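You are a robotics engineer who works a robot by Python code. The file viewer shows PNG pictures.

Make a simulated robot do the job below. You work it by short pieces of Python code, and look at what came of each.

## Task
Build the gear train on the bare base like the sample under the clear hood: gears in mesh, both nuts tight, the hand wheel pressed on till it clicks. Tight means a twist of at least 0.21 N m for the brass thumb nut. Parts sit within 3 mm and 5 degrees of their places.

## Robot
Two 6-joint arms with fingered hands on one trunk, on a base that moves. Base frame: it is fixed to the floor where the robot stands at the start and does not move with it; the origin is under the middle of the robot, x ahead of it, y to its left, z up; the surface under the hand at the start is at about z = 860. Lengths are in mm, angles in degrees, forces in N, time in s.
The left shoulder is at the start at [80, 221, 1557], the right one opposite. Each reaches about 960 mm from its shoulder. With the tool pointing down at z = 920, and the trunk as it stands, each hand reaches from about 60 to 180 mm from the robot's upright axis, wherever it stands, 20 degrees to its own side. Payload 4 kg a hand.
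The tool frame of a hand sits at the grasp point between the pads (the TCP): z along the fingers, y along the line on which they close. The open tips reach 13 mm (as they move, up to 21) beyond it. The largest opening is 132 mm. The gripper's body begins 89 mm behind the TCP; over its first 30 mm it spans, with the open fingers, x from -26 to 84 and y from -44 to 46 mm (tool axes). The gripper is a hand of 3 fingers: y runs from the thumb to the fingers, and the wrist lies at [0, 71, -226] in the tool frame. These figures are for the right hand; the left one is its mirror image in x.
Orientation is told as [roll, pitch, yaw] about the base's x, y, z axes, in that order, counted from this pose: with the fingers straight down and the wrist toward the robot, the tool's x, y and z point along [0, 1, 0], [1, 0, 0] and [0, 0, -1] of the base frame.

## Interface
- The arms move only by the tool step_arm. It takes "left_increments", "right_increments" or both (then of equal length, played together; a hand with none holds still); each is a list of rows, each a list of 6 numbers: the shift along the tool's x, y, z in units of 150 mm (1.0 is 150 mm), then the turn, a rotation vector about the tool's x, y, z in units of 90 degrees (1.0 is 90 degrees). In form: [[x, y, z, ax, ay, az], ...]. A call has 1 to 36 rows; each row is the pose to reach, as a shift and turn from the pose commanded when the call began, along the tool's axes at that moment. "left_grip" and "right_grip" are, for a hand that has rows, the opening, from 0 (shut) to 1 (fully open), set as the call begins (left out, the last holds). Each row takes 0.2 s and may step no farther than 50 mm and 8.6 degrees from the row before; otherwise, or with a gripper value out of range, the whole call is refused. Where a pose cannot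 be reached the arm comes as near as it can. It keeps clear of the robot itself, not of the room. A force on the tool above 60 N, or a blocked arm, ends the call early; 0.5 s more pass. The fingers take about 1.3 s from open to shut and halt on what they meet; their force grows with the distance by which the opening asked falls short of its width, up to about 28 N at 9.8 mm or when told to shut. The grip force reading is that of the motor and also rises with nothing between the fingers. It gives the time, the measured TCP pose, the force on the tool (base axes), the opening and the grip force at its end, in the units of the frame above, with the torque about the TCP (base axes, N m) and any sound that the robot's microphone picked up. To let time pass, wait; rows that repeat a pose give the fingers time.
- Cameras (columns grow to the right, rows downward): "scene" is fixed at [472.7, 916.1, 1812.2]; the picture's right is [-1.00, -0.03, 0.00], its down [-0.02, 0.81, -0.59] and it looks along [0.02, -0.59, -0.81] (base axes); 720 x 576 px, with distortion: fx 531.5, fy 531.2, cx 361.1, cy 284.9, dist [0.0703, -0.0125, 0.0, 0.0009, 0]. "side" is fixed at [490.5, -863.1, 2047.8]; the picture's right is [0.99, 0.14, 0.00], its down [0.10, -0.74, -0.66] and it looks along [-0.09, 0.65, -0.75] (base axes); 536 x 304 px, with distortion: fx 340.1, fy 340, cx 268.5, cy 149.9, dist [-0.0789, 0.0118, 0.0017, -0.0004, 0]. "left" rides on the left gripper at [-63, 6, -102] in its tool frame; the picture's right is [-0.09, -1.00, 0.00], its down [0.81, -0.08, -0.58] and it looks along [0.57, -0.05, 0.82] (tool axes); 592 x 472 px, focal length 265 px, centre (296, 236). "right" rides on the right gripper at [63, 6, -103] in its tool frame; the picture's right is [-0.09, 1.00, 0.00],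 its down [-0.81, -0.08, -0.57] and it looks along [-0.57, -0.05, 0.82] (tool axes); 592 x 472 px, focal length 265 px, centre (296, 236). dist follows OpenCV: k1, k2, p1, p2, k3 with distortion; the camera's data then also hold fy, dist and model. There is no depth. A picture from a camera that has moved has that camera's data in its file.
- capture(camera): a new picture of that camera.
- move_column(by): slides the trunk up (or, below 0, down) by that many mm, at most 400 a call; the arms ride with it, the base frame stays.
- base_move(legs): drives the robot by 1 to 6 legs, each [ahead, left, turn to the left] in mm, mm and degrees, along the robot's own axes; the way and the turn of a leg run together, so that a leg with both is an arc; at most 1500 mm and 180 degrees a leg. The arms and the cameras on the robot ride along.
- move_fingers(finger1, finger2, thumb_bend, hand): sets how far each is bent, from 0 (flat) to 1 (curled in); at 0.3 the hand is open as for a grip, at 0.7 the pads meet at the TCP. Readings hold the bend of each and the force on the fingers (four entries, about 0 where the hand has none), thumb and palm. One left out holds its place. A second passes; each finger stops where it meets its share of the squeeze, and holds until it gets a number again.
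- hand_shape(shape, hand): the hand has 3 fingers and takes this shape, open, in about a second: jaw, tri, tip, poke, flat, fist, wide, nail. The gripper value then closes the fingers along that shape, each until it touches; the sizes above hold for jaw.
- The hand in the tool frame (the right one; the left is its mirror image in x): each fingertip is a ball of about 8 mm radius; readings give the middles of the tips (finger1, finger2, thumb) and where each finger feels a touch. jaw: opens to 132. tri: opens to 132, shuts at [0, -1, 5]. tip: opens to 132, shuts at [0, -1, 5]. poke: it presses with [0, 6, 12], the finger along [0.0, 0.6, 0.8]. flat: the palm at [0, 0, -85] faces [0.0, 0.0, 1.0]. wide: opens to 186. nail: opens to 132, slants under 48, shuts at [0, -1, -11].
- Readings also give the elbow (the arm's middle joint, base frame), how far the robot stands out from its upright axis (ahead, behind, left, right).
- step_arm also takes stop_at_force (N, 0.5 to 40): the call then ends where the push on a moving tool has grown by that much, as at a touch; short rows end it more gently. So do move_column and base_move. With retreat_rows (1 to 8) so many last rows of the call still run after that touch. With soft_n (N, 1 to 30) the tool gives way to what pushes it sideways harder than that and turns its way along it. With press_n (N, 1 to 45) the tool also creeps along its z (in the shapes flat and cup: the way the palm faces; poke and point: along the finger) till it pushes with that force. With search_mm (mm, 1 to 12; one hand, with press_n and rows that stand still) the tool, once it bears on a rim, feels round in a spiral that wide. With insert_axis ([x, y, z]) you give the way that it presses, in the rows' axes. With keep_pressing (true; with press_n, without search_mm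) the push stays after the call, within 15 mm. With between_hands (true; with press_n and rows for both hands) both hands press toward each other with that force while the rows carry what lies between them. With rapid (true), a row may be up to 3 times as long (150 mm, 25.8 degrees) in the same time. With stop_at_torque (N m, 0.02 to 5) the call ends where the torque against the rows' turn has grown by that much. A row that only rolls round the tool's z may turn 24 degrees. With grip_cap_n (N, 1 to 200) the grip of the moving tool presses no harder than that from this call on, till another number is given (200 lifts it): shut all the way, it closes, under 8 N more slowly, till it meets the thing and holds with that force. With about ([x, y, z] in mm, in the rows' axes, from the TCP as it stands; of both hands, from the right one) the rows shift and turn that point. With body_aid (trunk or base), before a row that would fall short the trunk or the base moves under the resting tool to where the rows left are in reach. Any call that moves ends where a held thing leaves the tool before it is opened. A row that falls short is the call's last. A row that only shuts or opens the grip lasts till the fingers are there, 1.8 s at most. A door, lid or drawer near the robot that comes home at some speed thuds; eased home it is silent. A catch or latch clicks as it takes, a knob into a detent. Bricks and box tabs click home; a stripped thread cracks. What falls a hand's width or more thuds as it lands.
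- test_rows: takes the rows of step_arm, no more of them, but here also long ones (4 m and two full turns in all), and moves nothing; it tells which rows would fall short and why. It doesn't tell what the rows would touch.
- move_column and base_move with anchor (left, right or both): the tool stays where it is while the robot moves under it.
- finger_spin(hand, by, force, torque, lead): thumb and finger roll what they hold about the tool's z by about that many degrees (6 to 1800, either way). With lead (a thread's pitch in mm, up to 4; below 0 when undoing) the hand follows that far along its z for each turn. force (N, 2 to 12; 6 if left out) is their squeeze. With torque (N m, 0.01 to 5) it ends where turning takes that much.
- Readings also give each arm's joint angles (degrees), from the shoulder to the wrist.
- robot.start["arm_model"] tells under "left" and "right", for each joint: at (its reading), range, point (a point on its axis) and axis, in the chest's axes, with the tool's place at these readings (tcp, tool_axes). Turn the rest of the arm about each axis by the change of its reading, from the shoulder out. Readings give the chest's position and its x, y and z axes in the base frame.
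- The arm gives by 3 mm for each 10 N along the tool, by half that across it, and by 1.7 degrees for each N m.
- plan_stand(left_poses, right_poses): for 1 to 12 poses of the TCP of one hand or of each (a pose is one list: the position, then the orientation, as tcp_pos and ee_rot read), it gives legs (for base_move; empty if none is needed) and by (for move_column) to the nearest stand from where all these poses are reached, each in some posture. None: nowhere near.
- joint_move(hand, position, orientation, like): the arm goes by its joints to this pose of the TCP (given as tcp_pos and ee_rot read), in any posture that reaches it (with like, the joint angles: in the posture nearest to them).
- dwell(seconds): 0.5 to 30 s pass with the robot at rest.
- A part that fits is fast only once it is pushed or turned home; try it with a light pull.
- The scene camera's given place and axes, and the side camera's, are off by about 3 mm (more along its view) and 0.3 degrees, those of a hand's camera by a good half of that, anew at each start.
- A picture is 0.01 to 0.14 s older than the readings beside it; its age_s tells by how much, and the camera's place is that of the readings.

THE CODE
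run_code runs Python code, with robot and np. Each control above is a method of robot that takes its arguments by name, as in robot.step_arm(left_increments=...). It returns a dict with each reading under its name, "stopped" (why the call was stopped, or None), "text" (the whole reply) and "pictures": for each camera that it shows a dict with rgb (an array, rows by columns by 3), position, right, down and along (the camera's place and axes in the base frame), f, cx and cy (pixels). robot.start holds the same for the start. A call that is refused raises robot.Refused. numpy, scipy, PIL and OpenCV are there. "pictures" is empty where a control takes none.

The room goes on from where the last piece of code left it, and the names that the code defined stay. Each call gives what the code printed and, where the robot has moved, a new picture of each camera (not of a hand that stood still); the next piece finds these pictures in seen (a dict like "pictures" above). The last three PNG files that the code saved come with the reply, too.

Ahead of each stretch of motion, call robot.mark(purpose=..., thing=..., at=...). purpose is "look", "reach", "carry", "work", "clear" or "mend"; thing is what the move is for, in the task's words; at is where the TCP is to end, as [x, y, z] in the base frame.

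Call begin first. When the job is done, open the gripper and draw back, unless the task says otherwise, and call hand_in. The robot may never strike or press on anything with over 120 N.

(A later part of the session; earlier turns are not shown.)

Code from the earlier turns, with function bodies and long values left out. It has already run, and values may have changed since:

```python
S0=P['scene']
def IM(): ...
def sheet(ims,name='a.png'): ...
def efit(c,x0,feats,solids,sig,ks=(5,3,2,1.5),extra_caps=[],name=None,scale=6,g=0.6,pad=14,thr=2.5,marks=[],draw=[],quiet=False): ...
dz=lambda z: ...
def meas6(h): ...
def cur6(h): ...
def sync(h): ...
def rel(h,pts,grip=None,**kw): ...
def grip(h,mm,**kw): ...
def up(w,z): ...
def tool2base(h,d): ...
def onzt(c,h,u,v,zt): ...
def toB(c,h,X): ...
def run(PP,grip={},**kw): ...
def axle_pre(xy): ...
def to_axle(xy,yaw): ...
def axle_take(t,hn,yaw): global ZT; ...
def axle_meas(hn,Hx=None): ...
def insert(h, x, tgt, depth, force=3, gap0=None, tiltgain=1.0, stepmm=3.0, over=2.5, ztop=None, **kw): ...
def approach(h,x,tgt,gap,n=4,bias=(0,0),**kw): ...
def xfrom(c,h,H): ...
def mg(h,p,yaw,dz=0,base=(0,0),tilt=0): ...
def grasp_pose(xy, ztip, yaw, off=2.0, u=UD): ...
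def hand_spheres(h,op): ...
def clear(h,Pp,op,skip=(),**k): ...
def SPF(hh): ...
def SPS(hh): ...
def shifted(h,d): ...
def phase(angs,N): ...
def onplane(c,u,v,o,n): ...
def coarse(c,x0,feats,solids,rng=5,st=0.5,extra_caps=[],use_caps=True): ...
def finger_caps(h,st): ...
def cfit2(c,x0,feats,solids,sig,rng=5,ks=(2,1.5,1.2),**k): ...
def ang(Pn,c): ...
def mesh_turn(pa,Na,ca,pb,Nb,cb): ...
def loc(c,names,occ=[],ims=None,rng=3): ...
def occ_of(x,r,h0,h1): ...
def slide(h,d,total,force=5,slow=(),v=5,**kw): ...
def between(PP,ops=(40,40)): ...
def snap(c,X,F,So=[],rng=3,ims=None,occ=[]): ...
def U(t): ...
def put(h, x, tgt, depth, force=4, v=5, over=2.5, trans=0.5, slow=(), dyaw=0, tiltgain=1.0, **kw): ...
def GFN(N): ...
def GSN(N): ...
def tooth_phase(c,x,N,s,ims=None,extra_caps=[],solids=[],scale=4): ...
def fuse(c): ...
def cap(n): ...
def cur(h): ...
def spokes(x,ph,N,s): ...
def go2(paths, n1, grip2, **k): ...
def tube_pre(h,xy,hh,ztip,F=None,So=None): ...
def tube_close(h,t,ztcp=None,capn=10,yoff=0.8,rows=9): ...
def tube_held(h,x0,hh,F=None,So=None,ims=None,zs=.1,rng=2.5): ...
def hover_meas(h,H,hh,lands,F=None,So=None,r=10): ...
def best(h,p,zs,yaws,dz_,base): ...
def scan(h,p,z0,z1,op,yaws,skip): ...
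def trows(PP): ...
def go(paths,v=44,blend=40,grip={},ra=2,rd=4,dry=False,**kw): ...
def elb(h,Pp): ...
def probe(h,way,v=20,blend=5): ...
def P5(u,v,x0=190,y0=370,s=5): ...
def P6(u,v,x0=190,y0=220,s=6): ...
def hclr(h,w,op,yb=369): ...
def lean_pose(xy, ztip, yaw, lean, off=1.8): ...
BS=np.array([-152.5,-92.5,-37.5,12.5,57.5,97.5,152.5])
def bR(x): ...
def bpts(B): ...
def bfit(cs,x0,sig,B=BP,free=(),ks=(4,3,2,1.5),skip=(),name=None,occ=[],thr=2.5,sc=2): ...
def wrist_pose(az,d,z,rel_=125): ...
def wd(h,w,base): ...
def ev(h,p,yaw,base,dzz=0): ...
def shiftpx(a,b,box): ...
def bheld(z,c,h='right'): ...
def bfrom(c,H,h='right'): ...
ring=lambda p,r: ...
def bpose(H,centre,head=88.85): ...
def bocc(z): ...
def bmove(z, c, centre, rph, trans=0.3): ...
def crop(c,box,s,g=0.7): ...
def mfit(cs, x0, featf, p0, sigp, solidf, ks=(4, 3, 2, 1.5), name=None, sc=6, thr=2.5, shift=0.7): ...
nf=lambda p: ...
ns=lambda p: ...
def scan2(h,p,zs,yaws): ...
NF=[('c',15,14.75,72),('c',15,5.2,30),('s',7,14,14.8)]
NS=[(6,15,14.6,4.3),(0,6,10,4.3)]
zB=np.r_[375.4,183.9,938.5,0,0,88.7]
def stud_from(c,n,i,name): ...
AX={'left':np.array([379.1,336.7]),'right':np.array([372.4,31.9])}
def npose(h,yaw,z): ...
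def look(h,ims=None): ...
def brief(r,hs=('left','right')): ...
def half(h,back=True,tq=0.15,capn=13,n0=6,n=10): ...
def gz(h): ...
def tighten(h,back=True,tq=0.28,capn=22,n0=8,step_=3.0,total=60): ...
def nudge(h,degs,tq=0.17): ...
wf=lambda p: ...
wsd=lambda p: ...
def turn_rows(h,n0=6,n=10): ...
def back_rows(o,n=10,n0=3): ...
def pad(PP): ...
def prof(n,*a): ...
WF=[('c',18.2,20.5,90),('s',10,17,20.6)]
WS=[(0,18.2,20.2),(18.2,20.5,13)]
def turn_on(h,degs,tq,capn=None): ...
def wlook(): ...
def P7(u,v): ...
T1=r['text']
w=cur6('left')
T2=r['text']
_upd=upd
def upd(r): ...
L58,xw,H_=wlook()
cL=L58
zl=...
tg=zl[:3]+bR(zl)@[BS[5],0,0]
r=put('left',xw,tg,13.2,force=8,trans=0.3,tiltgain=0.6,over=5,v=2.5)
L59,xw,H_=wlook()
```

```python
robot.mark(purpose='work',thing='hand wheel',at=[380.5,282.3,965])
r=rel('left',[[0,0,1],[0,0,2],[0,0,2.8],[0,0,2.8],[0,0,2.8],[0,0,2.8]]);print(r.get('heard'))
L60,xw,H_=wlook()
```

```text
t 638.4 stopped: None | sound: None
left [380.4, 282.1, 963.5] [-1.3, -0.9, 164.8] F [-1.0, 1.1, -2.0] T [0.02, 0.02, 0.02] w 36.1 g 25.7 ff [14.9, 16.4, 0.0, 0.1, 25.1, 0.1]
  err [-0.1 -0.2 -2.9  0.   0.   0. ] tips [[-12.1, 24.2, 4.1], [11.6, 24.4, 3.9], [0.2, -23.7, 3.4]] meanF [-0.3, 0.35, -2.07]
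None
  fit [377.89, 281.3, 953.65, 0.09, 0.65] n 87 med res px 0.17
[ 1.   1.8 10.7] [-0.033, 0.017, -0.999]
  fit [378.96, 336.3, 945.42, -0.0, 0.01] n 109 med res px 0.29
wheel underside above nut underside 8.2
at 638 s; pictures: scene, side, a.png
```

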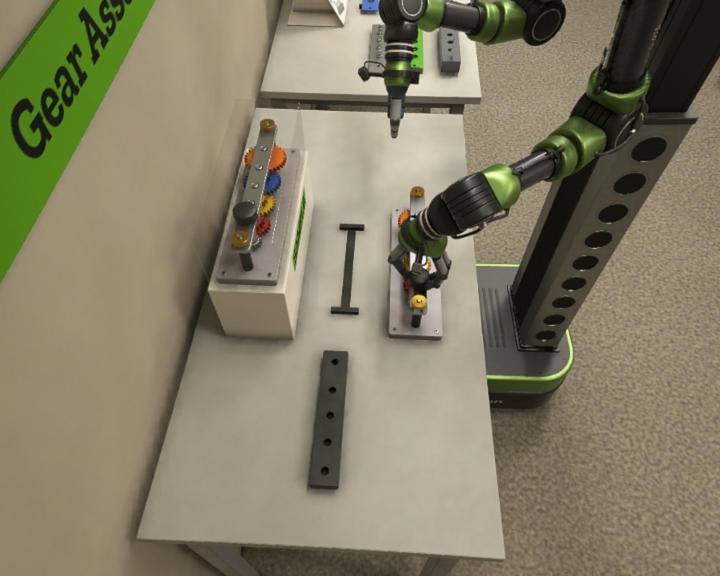

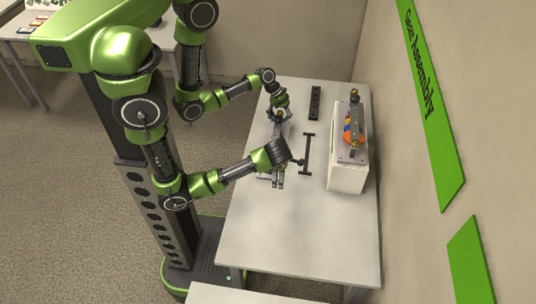

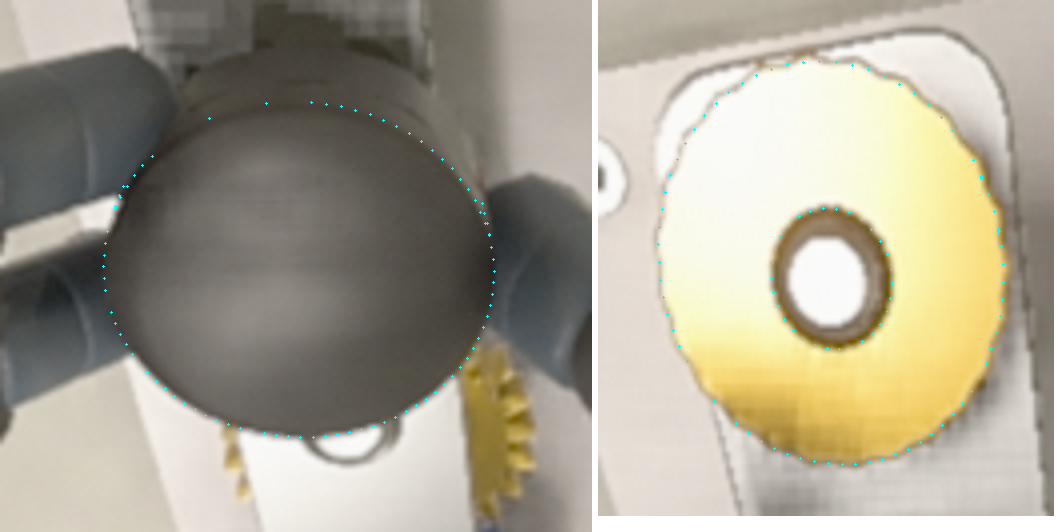

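```python
robot.mark(purpose='clear',thing='hand wheel',at=[400,450,1035])
r=rel('left',[[0,0,-1.5],[0,0,-3]])
r=rel('left',[[0,0,0]]*4,64);sync('left');w0=cur6('left')
r=go({'left':[np.r_[w0[:2],1012,0,0,165],np.r_[400,450,1035,0,0,168]]},blend=20,v=36,ra=3,rd=4)
L61=cap('left');R30=cap('right')
Ss=[cap('scene') for i in range(6)];Sm=dict(Ss[0]);Sm['rgb']=np.mean([s_['rgb'] for s_ in Ss],0).round().astype(np.uint8)
sheet([crop(Sm,(205,110,320,295),5,0.8),crop(Sm,(370,175,465,345),5,0.8)],'s.png')
Ds=[cap('side') for i in range(6)];Dm=dict(Ds[0]);Dm['rgb']=np.mean([s_['rgb'] for s_ in Ds],0).round().astype(np.uint8)
sheet([crop(Dm,(325,80,380,175),9,0.9),crop(Dm,(250,100,305,190),9,0.9)],'d.png')
```

```text
t 639.1 stopped: None | sound: None
left [381.1, 282.1, 963.2] [-1.3, -0.9, 164.8] F [-1.0, 1.1, 1.2] T [0.02, 0.05, 0.0] w 36.1 g 25.3 ff [15.1, 16.4, 0.0, 0.1, 25.3, 0.0]
  err [ 0.6 -0.1  1.   0.   0.   0. ] tips [[-12.1, 24.2, 4.1], [11.6, 24.4, 3.9], [0.2, -23.7, 3.4]] meanF None
t 641.0 stopped: None | sound: None
left [379.8, 282.0, 963.6] [-1.3, -0.8, 164.8] F [-0.1, 0.6, -0.3] T [0.02, -0.06, 0.0] w 63.2 g 0.1 ff [0.1, 0.0, 0.1, 0.1, 0.0, 0.0]
  err [-0.9 -0.2  1.   0.   0.1  0. ] tips [[-11.3, 39.7, 5.0], [11.7, 40.0, 4.9], [-0.2, -39.6, 3.5]] meanF [-0.08, 0.36, 0.57]
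left 10 margins [29, 26, 24, 26, 27, 25, 23, 23, 22, 22]
test: every row is in reach
left fingertips at the last pose, as now bent (base frame): [[364.0, 470.0, 1030.0], [359.0, 446.0, 1030.0], [439.0, 441.0, 1031.0]]
t 643.5 stopped: None | sound: None
left [401.0, 449.0, 1033.3] [0.3, 0.0, 167.8] F [1.3, -0.5, 1.1] T [-0.01, -0.01, 0.01] w 63.2 g 0.1 ff [0.1, 0.0, 0.0, 0.0, 0.0, 0.0]
  err [ 1.  -1.  -1.7  0.3  0.  -0.2] tips [[-11.3, 39.7, 5.0], [11.7, 40.0, 4.9], [-0.2, -39.6, 3.5]] meanF None
at 643 s; pictures: scene, left, side, s.png, d.png
```

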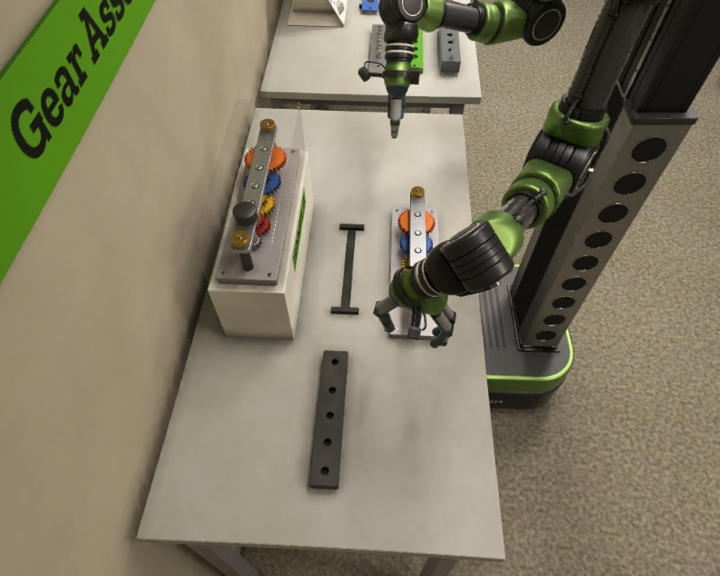

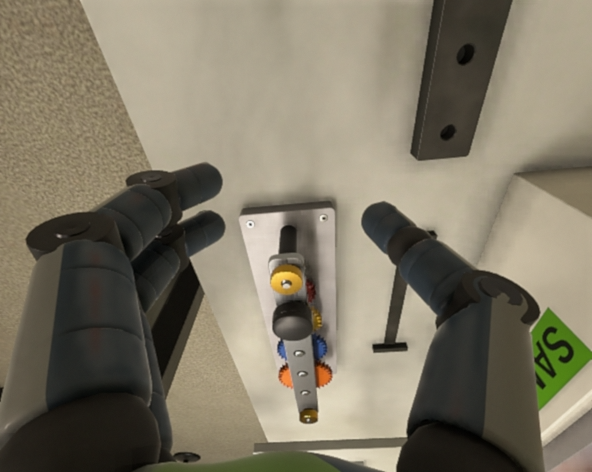

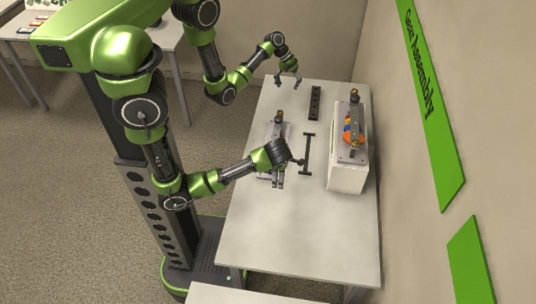

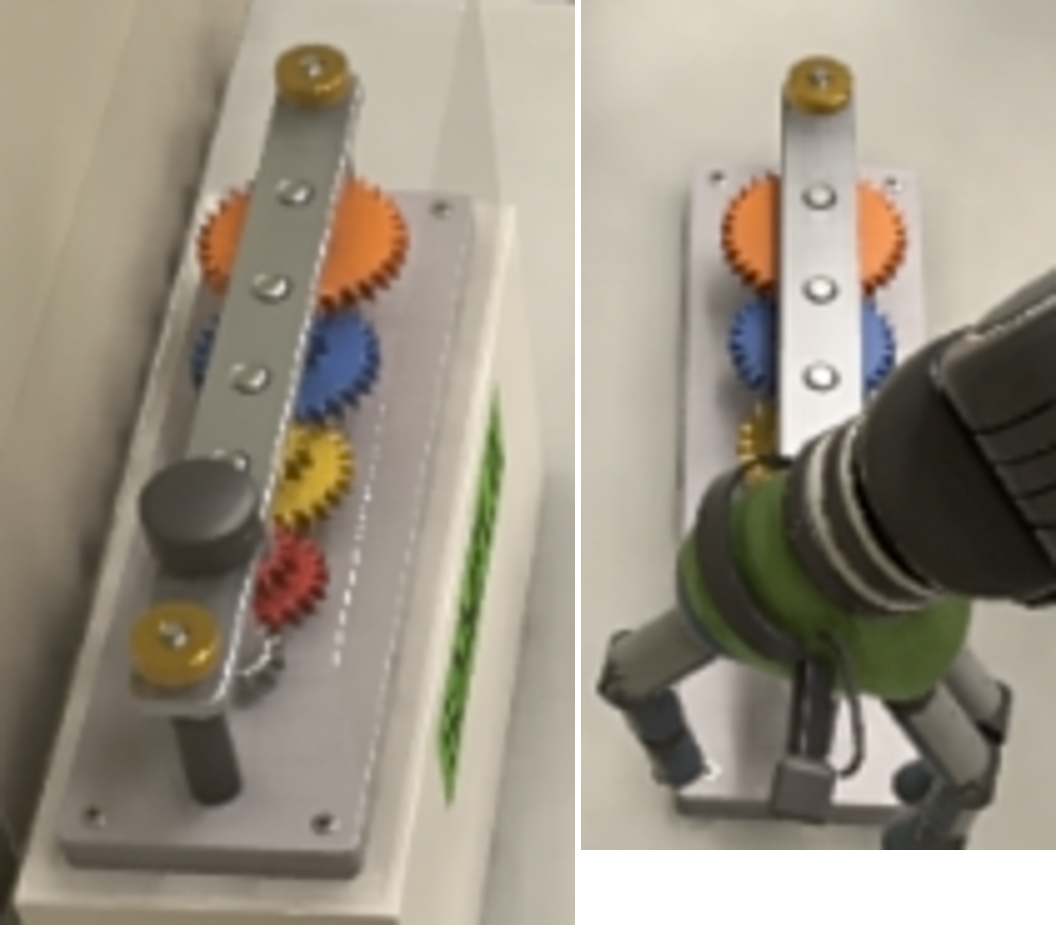

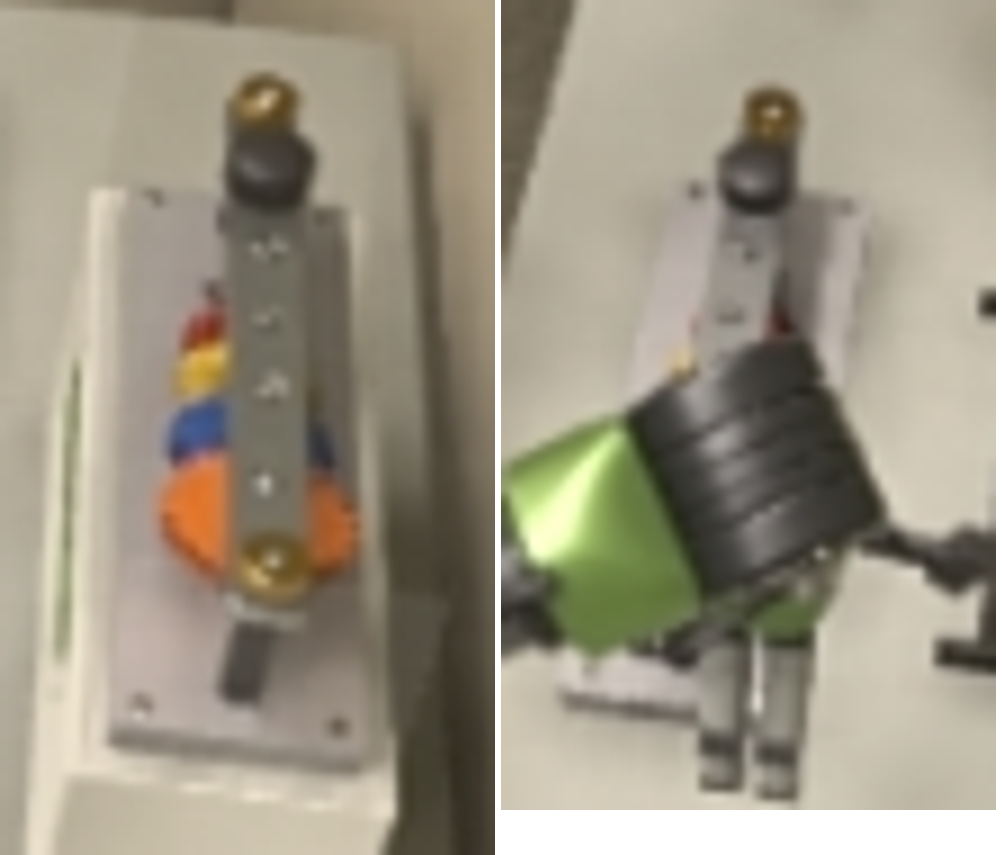

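```python
ims=IM()
xn=cfit2(L61,np.r_[AX['left'],946.3,0,0],NF,NS,[3,3,.02,.02,.02],rng=3,name=ims,scale=8)
xw=efit(L61,np.r_[xn[:2]+[-1.25,-55],953,0,0],WF,WS,[1,.05,4,.05,.05],ks=(3,2,1.5),name=ims,scale=8);print('wheel above nut underside',xw[2]-xn[2])
ims.append(crop(L61,(230,195,350,435),3,0.8));sheet(ims)
sheet([crop(S0,(130,90,510,570),2,1),crop(Sm,(130,90,510,570),2,1)],'cmp.png')
```

```text
fit [378.97, 336.53, 946.3, -0.0, 0.0] n 109 med res px 0.26
  fit [377.98, 281.53, 952.52, -0.0, -0.0] n 94 med res px 0.23
wheel above nut underside 6.222825593169887
at 643 s; pictures: a.png, cmp.png
```

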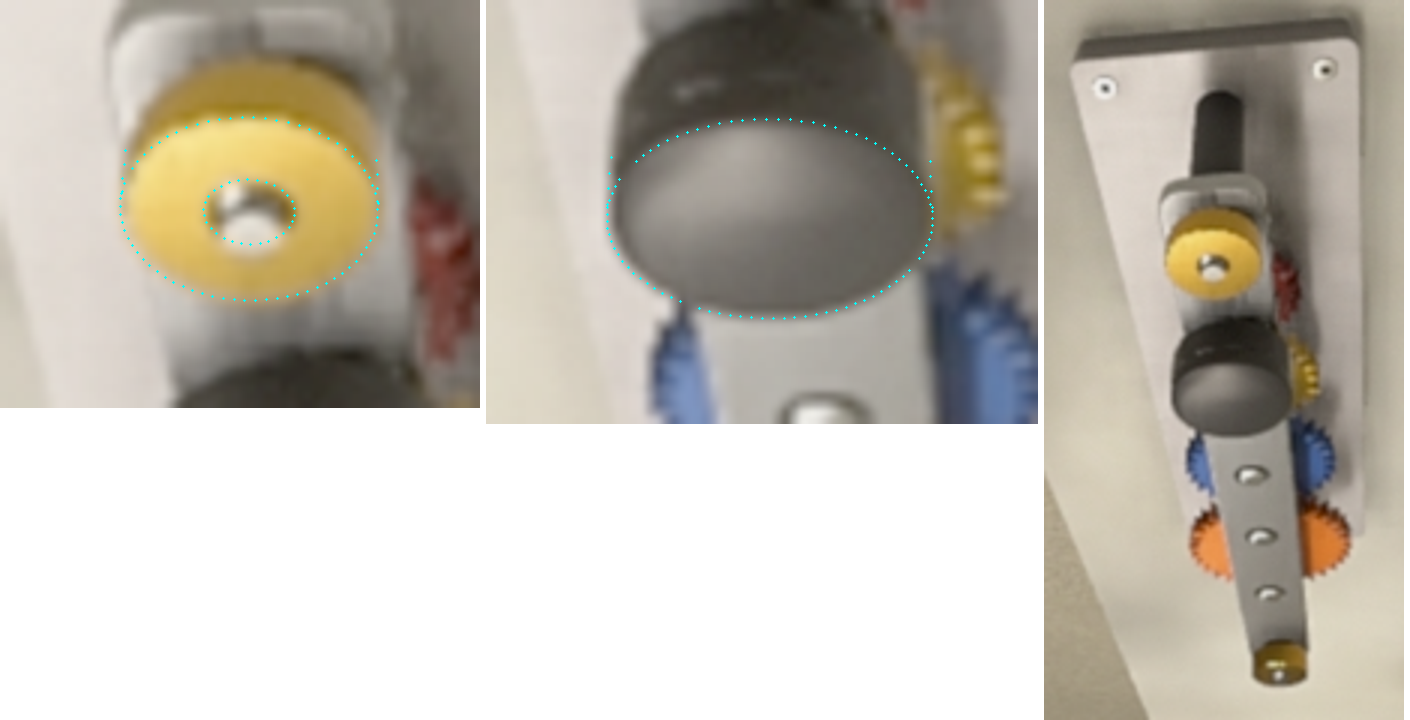

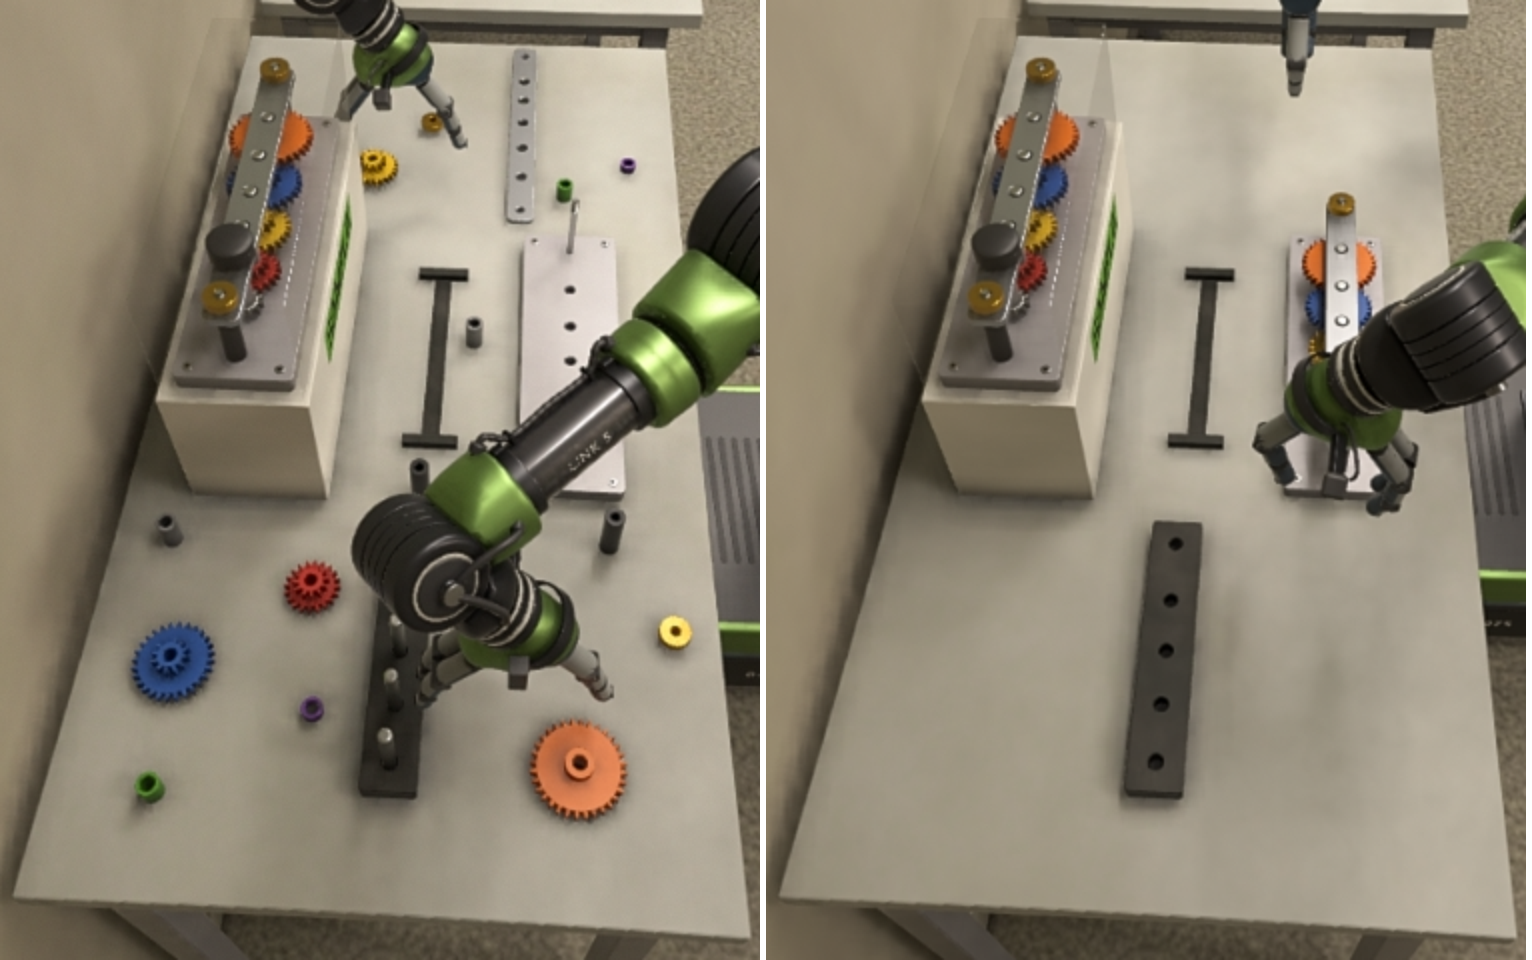

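Request:
hand_in()

```text
Handed in.
```

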